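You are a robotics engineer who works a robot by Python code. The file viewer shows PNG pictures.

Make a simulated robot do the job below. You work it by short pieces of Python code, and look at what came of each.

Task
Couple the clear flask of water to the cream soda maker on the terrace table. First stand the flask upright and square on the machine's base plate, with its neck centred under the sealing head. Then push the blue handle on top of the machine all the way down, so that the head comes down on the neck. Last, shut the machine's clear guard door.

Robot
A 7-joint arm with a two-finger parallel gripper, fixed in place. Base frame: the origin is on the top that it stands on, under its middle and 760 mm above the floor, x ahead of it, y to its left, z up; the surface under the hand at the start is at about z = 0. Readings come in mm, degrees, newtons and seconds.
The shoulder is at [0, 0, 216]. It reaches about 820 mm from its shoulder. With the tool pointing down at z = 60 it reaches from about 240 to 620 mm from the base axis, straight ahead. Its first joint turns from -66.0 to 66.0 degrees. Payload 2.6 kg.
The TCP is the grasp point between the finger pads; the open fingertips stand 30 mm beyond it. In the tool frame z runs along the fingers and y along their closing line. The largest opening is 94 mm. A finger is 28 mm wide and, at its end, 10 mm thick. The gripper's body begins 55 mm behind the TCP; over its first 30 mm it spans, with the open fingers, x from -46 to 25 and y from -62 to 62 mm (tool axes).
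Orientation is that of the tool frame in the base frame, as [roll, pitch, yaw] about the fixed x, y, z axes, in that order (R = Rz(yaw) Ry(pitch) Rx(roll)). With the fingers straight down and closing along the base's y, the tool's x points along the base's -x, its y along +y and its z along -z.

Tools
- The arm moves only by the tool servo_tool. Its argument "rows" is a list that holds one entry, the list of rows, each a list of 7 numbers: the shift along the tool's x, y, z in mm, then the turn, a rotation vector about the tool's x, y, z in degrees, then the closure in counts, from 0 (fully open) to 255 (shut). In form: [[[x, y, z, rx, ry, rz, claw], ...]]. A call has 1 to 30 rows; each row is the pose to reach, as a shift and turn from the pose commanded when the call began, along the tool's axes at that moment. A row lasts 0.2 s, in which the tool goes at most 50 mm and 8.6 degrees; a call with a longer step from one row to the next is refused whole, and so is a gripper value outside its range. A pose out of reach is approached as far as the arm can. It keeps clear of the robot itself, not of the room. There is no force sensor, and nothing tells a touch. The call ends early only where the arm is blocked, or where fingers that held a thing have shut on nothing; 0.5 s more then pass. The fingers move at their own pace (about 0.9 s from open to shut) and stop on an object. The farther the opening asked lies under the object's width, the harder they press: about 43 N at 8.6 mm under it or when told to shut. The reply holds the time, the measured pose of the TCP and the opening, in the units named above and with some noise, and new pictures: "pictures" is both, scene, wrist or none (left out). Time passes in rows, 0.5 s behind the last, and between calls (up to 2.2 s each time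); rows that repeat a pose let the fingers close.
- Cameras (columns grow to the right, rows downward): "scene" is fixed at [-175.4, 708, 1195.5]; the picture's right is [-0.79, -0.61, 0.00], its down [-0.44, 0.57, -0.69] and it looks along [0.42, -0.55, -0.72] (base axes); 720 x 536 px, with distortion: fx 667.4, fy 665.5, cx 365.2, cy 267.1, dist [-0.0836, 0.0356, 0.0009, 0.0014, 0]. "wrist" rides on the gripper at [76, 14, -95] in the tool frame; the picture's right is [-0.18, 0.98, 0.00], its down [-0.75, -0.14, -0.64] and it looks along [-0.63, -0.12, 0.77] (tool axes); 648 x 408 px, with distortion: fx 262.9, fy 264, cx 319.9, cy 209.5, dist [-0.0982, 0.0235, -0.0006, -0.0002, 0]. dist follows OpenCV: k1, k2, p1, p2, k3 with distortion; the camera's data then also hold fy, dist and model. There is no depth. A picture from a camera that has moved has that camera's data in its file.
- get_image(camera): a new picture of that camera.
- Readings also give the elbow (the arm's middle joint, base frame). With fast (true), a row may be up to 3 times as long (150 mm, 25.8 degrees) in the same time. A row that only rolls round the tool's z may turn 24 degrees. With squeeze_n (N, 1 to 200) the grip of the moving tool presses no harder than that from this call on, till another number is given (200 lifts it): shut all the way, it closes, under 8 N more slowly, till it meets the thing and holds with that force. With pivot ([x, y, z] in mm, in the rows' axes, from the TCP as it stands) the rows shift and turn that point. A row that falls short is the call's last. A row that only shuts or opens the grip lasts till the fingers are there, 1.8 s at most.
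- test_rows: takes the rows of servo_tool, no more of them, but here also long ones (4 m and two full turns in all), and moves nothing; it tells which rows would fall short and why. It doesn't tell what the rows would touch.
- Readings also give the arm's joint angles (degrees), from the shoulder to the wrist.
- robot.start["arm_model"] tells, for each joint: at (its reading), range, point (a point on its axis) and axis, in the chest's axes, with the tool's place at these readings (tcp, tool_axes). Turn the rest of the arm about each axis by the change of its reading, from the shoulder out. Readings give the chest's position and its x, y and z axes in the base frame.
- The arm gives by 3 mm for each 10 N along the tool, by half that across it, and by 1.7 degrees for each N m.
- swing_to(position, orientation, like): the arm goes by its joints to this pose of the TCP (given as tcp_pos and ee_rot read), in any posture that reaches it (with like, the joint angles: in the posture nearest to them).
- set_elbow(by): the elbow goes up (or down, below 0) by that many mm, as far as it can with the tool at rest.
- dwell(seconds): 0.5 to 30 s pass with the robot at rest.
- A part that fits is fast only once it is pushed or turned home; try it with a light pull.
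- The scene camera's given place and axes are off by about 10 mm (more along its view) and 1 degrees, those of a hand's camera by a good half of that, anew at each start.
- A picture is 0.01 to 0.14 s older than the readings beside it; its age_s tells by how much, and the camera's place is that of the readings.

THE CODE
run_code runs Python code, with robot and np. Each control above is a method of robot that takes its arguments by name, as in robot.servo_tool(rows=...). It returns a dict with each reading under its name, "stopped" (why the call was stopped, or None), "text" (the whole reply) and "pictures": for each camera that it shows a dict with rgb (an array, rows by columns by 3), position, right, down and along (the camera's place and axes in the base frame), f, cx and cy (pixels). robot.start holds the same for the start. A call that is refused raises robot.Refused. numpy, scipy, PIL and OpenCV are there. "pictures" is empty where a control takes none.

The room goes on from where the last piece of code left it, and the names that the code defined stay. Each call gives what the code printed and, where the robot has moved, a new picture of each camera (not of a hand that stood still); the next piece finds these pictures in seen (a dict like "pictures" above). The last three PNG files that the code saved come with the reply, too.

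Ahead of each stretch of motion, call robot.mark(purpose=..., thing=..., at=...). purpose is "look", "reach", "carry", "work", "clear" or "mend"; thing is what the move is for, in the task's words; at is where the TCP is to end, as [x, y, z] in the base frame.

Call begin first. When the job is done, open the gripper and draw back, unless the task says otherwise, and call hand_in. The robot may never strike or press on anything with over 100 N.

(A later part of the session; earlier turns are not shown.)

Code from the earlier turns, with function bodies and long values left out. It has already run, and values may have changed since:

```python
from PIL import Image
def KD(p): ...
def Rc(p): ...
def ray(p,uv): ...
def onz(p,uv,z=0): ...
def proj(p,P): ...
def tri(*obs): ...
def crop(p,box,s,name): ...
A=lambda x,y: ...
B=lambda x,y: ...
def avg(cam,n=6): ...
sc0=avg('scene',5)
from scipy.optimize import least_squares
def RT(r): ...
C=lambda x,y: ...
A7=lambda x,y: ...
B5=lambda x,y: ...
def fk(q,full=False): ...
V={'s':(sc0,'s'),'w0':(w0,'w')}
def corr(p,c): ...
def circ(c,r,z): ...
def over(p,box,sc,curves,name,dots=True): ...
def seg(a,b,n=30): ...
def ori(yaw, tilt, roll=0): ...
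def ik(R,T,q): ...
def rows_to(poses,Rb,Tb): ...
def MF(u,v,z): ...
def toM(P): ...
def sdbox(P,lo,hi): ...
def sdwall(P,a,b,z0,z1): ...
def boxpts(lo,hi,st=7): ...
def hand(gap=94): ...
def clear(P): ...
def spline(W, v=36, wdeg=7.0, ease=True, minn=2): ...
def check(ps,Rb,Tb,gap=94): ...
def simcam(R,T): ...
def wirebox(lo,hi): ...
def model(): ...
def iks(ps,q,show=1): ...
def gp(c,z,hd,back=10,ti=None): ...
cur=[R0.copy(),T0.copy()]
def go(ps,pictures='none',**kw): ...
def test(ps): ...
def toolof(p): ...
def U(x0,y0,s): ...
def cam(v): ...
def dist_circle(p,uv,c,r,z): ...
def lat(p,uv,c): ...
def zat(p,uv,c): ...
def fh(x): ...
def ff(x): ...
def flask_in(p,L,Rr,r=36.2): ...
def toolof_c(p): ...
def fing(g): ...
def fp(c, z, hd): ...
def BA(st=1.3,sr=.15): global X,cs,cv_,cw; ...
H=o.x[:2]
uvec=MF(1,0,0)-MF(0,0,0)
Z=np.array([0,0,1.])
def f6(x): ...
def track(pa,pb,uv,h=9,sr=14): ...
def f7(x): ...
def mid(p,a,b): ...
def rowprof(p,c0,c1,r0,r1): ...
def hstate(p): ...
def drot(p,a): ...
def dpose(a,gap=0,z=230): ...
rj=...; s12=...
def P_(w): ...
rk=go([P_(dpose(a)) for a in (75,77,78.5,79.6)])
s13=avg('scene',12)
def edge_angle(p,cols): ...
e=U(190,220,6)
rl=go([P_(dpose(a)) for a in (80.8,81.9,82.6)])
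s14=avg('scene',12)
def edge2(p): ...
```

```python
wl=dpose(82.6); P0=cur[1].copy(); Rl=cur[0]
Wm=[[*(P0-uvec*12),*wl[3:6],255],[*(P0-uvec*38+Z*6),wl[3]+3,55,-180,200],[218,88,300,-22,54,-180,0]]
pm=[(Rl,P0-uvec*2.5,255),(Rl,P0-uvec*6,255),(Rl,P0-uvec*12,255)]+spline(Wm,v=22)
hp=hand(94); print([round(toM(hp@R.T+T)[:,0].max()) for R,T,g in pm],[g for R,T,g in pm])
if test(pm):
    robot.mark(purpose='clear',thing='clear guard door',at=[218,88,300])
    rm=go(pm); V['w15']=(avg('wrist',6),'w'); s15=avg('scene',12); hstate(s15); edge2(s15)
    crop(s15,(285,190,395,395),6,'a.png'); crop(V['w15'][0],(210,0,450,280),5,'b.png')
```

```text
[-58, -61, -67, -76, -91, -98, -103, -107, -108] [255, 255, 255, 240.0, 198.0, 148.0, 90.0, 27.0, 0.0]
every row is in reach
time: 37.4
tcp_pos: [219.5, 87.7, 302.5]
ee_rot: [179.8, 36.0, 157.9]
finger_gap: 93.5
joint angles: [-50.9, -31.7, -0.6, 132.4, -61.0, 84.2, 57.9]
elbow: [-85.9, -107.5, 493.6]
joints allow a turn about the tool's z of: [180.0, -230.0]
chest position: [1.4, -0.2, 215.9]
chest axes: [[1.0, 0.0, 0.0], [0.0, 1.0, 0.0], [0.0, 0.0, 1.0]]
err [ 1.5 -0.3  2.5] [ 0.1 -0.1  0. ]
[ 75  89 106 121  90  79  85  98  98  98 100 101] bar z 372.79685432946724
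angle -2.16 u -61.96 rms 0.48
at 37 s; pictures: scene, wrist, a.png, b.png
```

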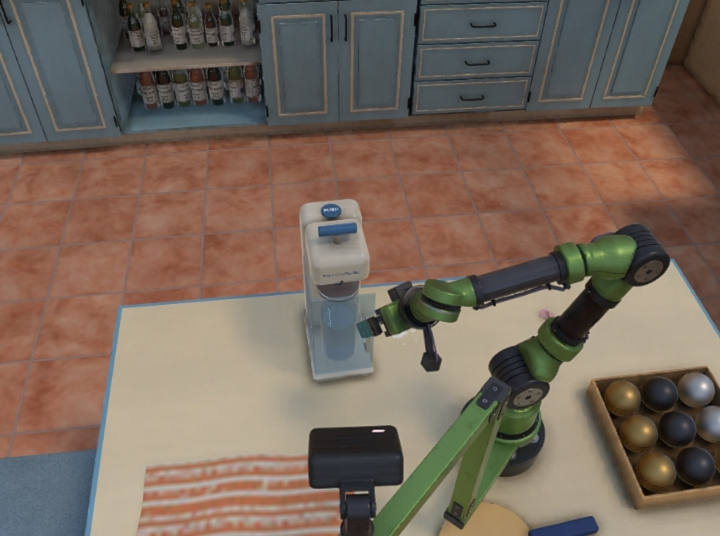

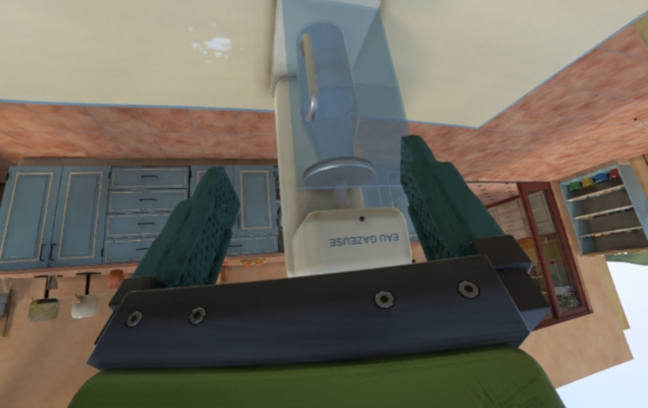

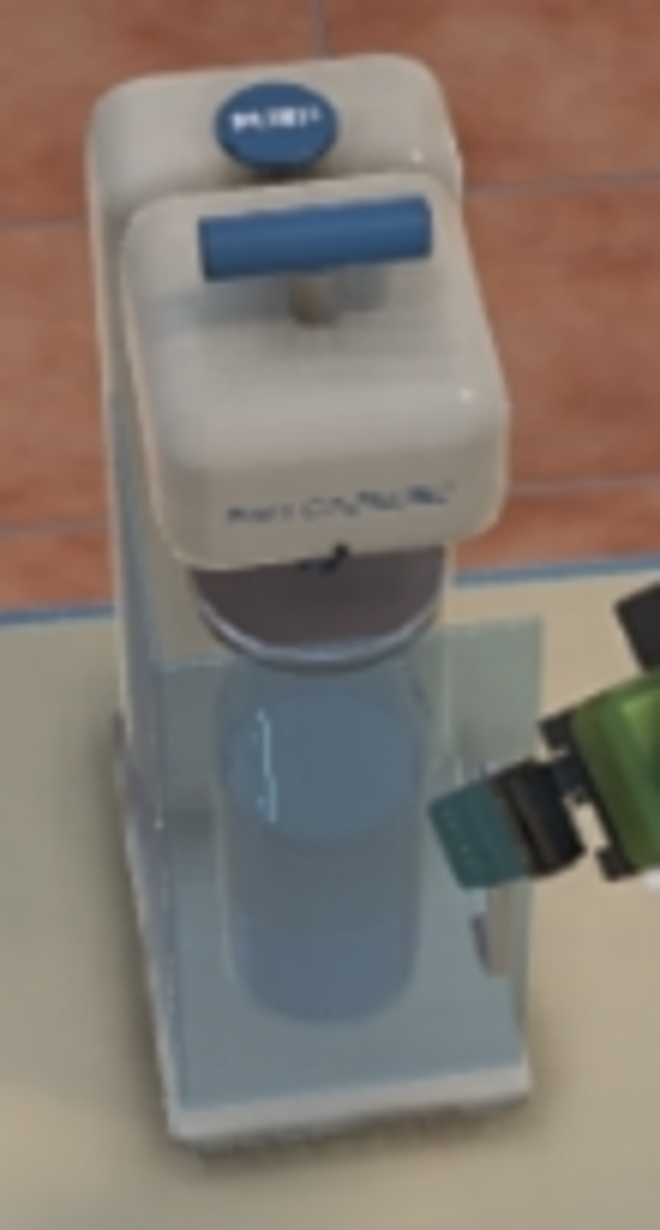

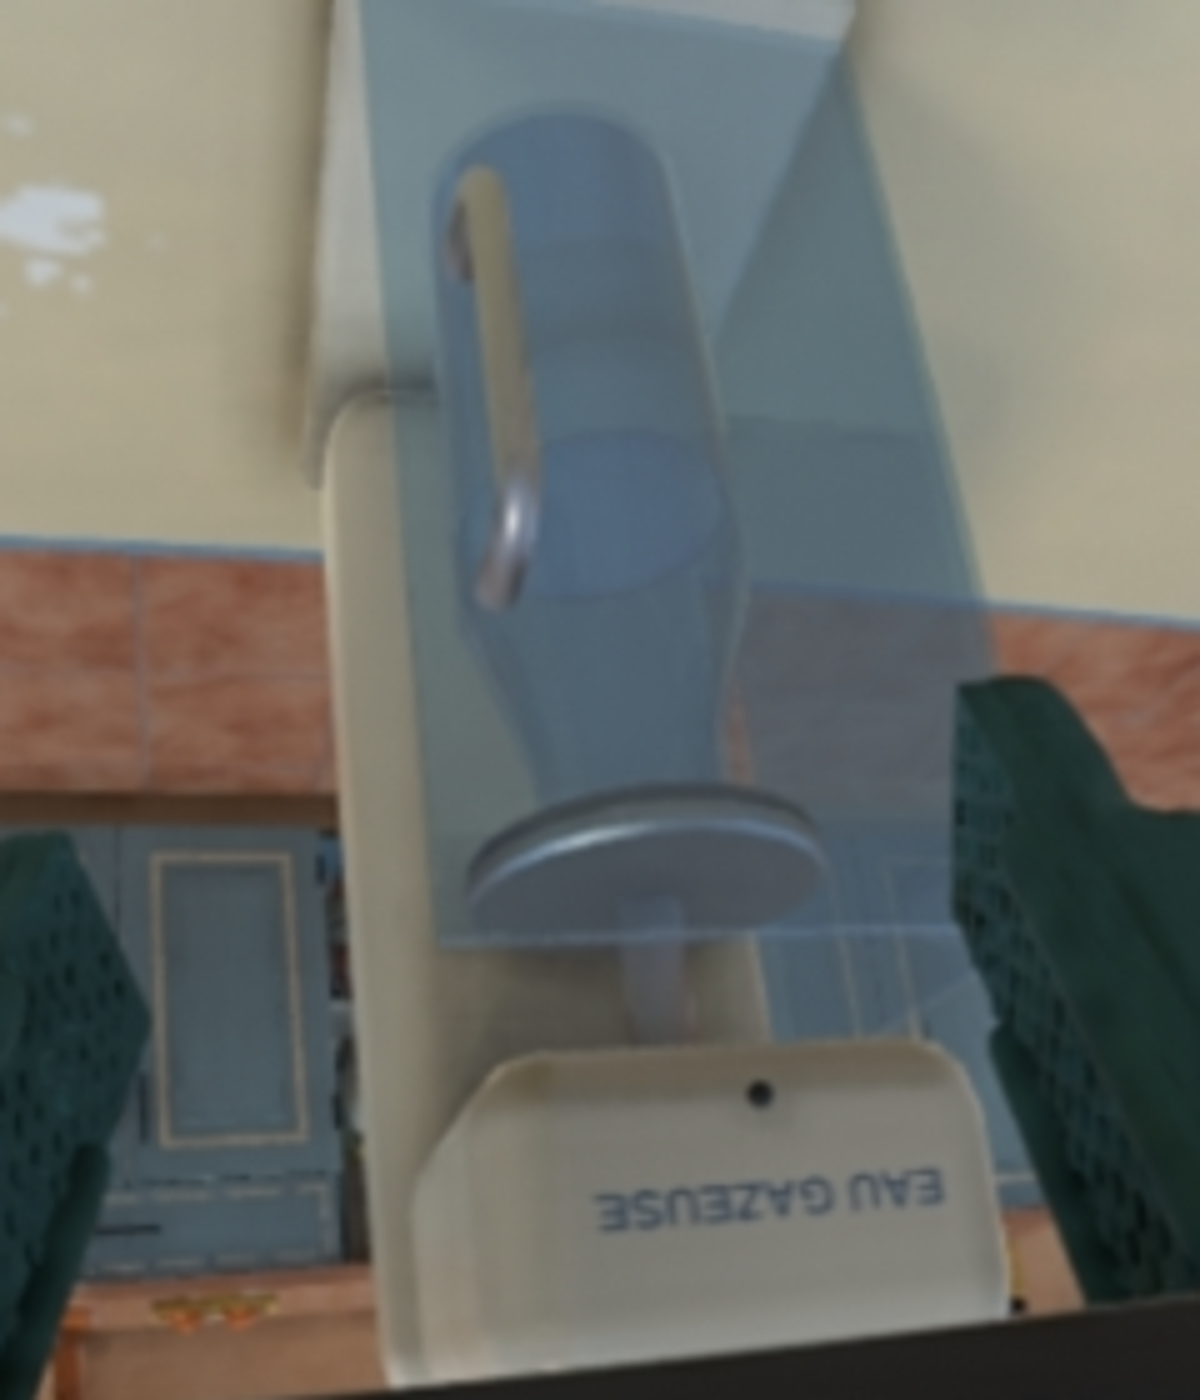

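```python
q=U(210,0,5); w=cam('w15')
print('lateral/radius: neck',mid(w,q(538,800),q(720,772)),'disc',mid(w,q(468,895),q(826,860)),'stem',mid(w,q(628,990),q(692,985)),'body',mid(w,q(448,450),q(726,430)))
for nm,uv,h in [('bar',(335,230),6),('housing text',(338,275),6),('disc edge',(325,299),4),('flask foot',(330,358),5),('button',(331,213),7)]:
    u,m=track(s13,s15,uv if nm!='bar' else (316,232),h,5); print(nm,u-(uv if nm!='bar' else (316,232)),round(m,2))
d=s15['rgb'].astype(float).mean(2); pl=[]
for c in range(318,370):
    r0=int(round(380-(c-314)*.135)); gr=np.clip(-np.diff(d[r0-3:r0+4,c]),0,None)**2; pl.append(toM(onz(cam('s'),(c,r0-2.5+(gr*np.arange(6)).sum()/gr.sum()),12))[0,:2])
pl=np.array(pl);k=np.polyfit(pl[:,1],pl[:,0],1); print('plate angle',np.degrees(np.arctan(k[0])),k[1]); edge2(s15)
o=least_squares(lambda x:[dist_circle(w,q(*u),x[:2],41.7,x[2]) for u in [(470,875),(560,803),(680,782),(780,797),(818,835)]],[*H,214]); print('disc',toM(o.x),o.fun)
print('disc z at shifted axis',least_squares(lambda x:[dist_circle(w,q(*u),MF(3.3,-4.5,0)[:2],41.7,x[0]) for u in [(560,803),(680,782),(780,797)]],[213]).x)
```

```text
lateral/radius: neck (np.float64(-6.2), np.float64(21.9)) disc (np.float64(-5.1), np.float64(41.7)) stem (np.float64(-5.1), np.float64(7.3)) body (np.float64(-5.2), np.float64(36.2))
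bar [ 2.7 -1.2] 1.0
housing text [ 1.5 -1.8] 0.73
disc edge [ 3.  -1.5] 0.97
flask foot [ 2.3 -1.5] 0.99
button [ 0.7 -1.2] 0.9
plate angle -2.923849200455773 -69.61475544508018
angle -2.16 u -61.96 rms 0.48
disc [[  7.3  -2.7 213.2]] [0.1 0.2 0.1 0.4 0.2]
disc z at shifted axis [215.3]
at 37 s; pictures: none, as the robot has not moved
```

Request:
hand_in()

```text
Handed in.
```

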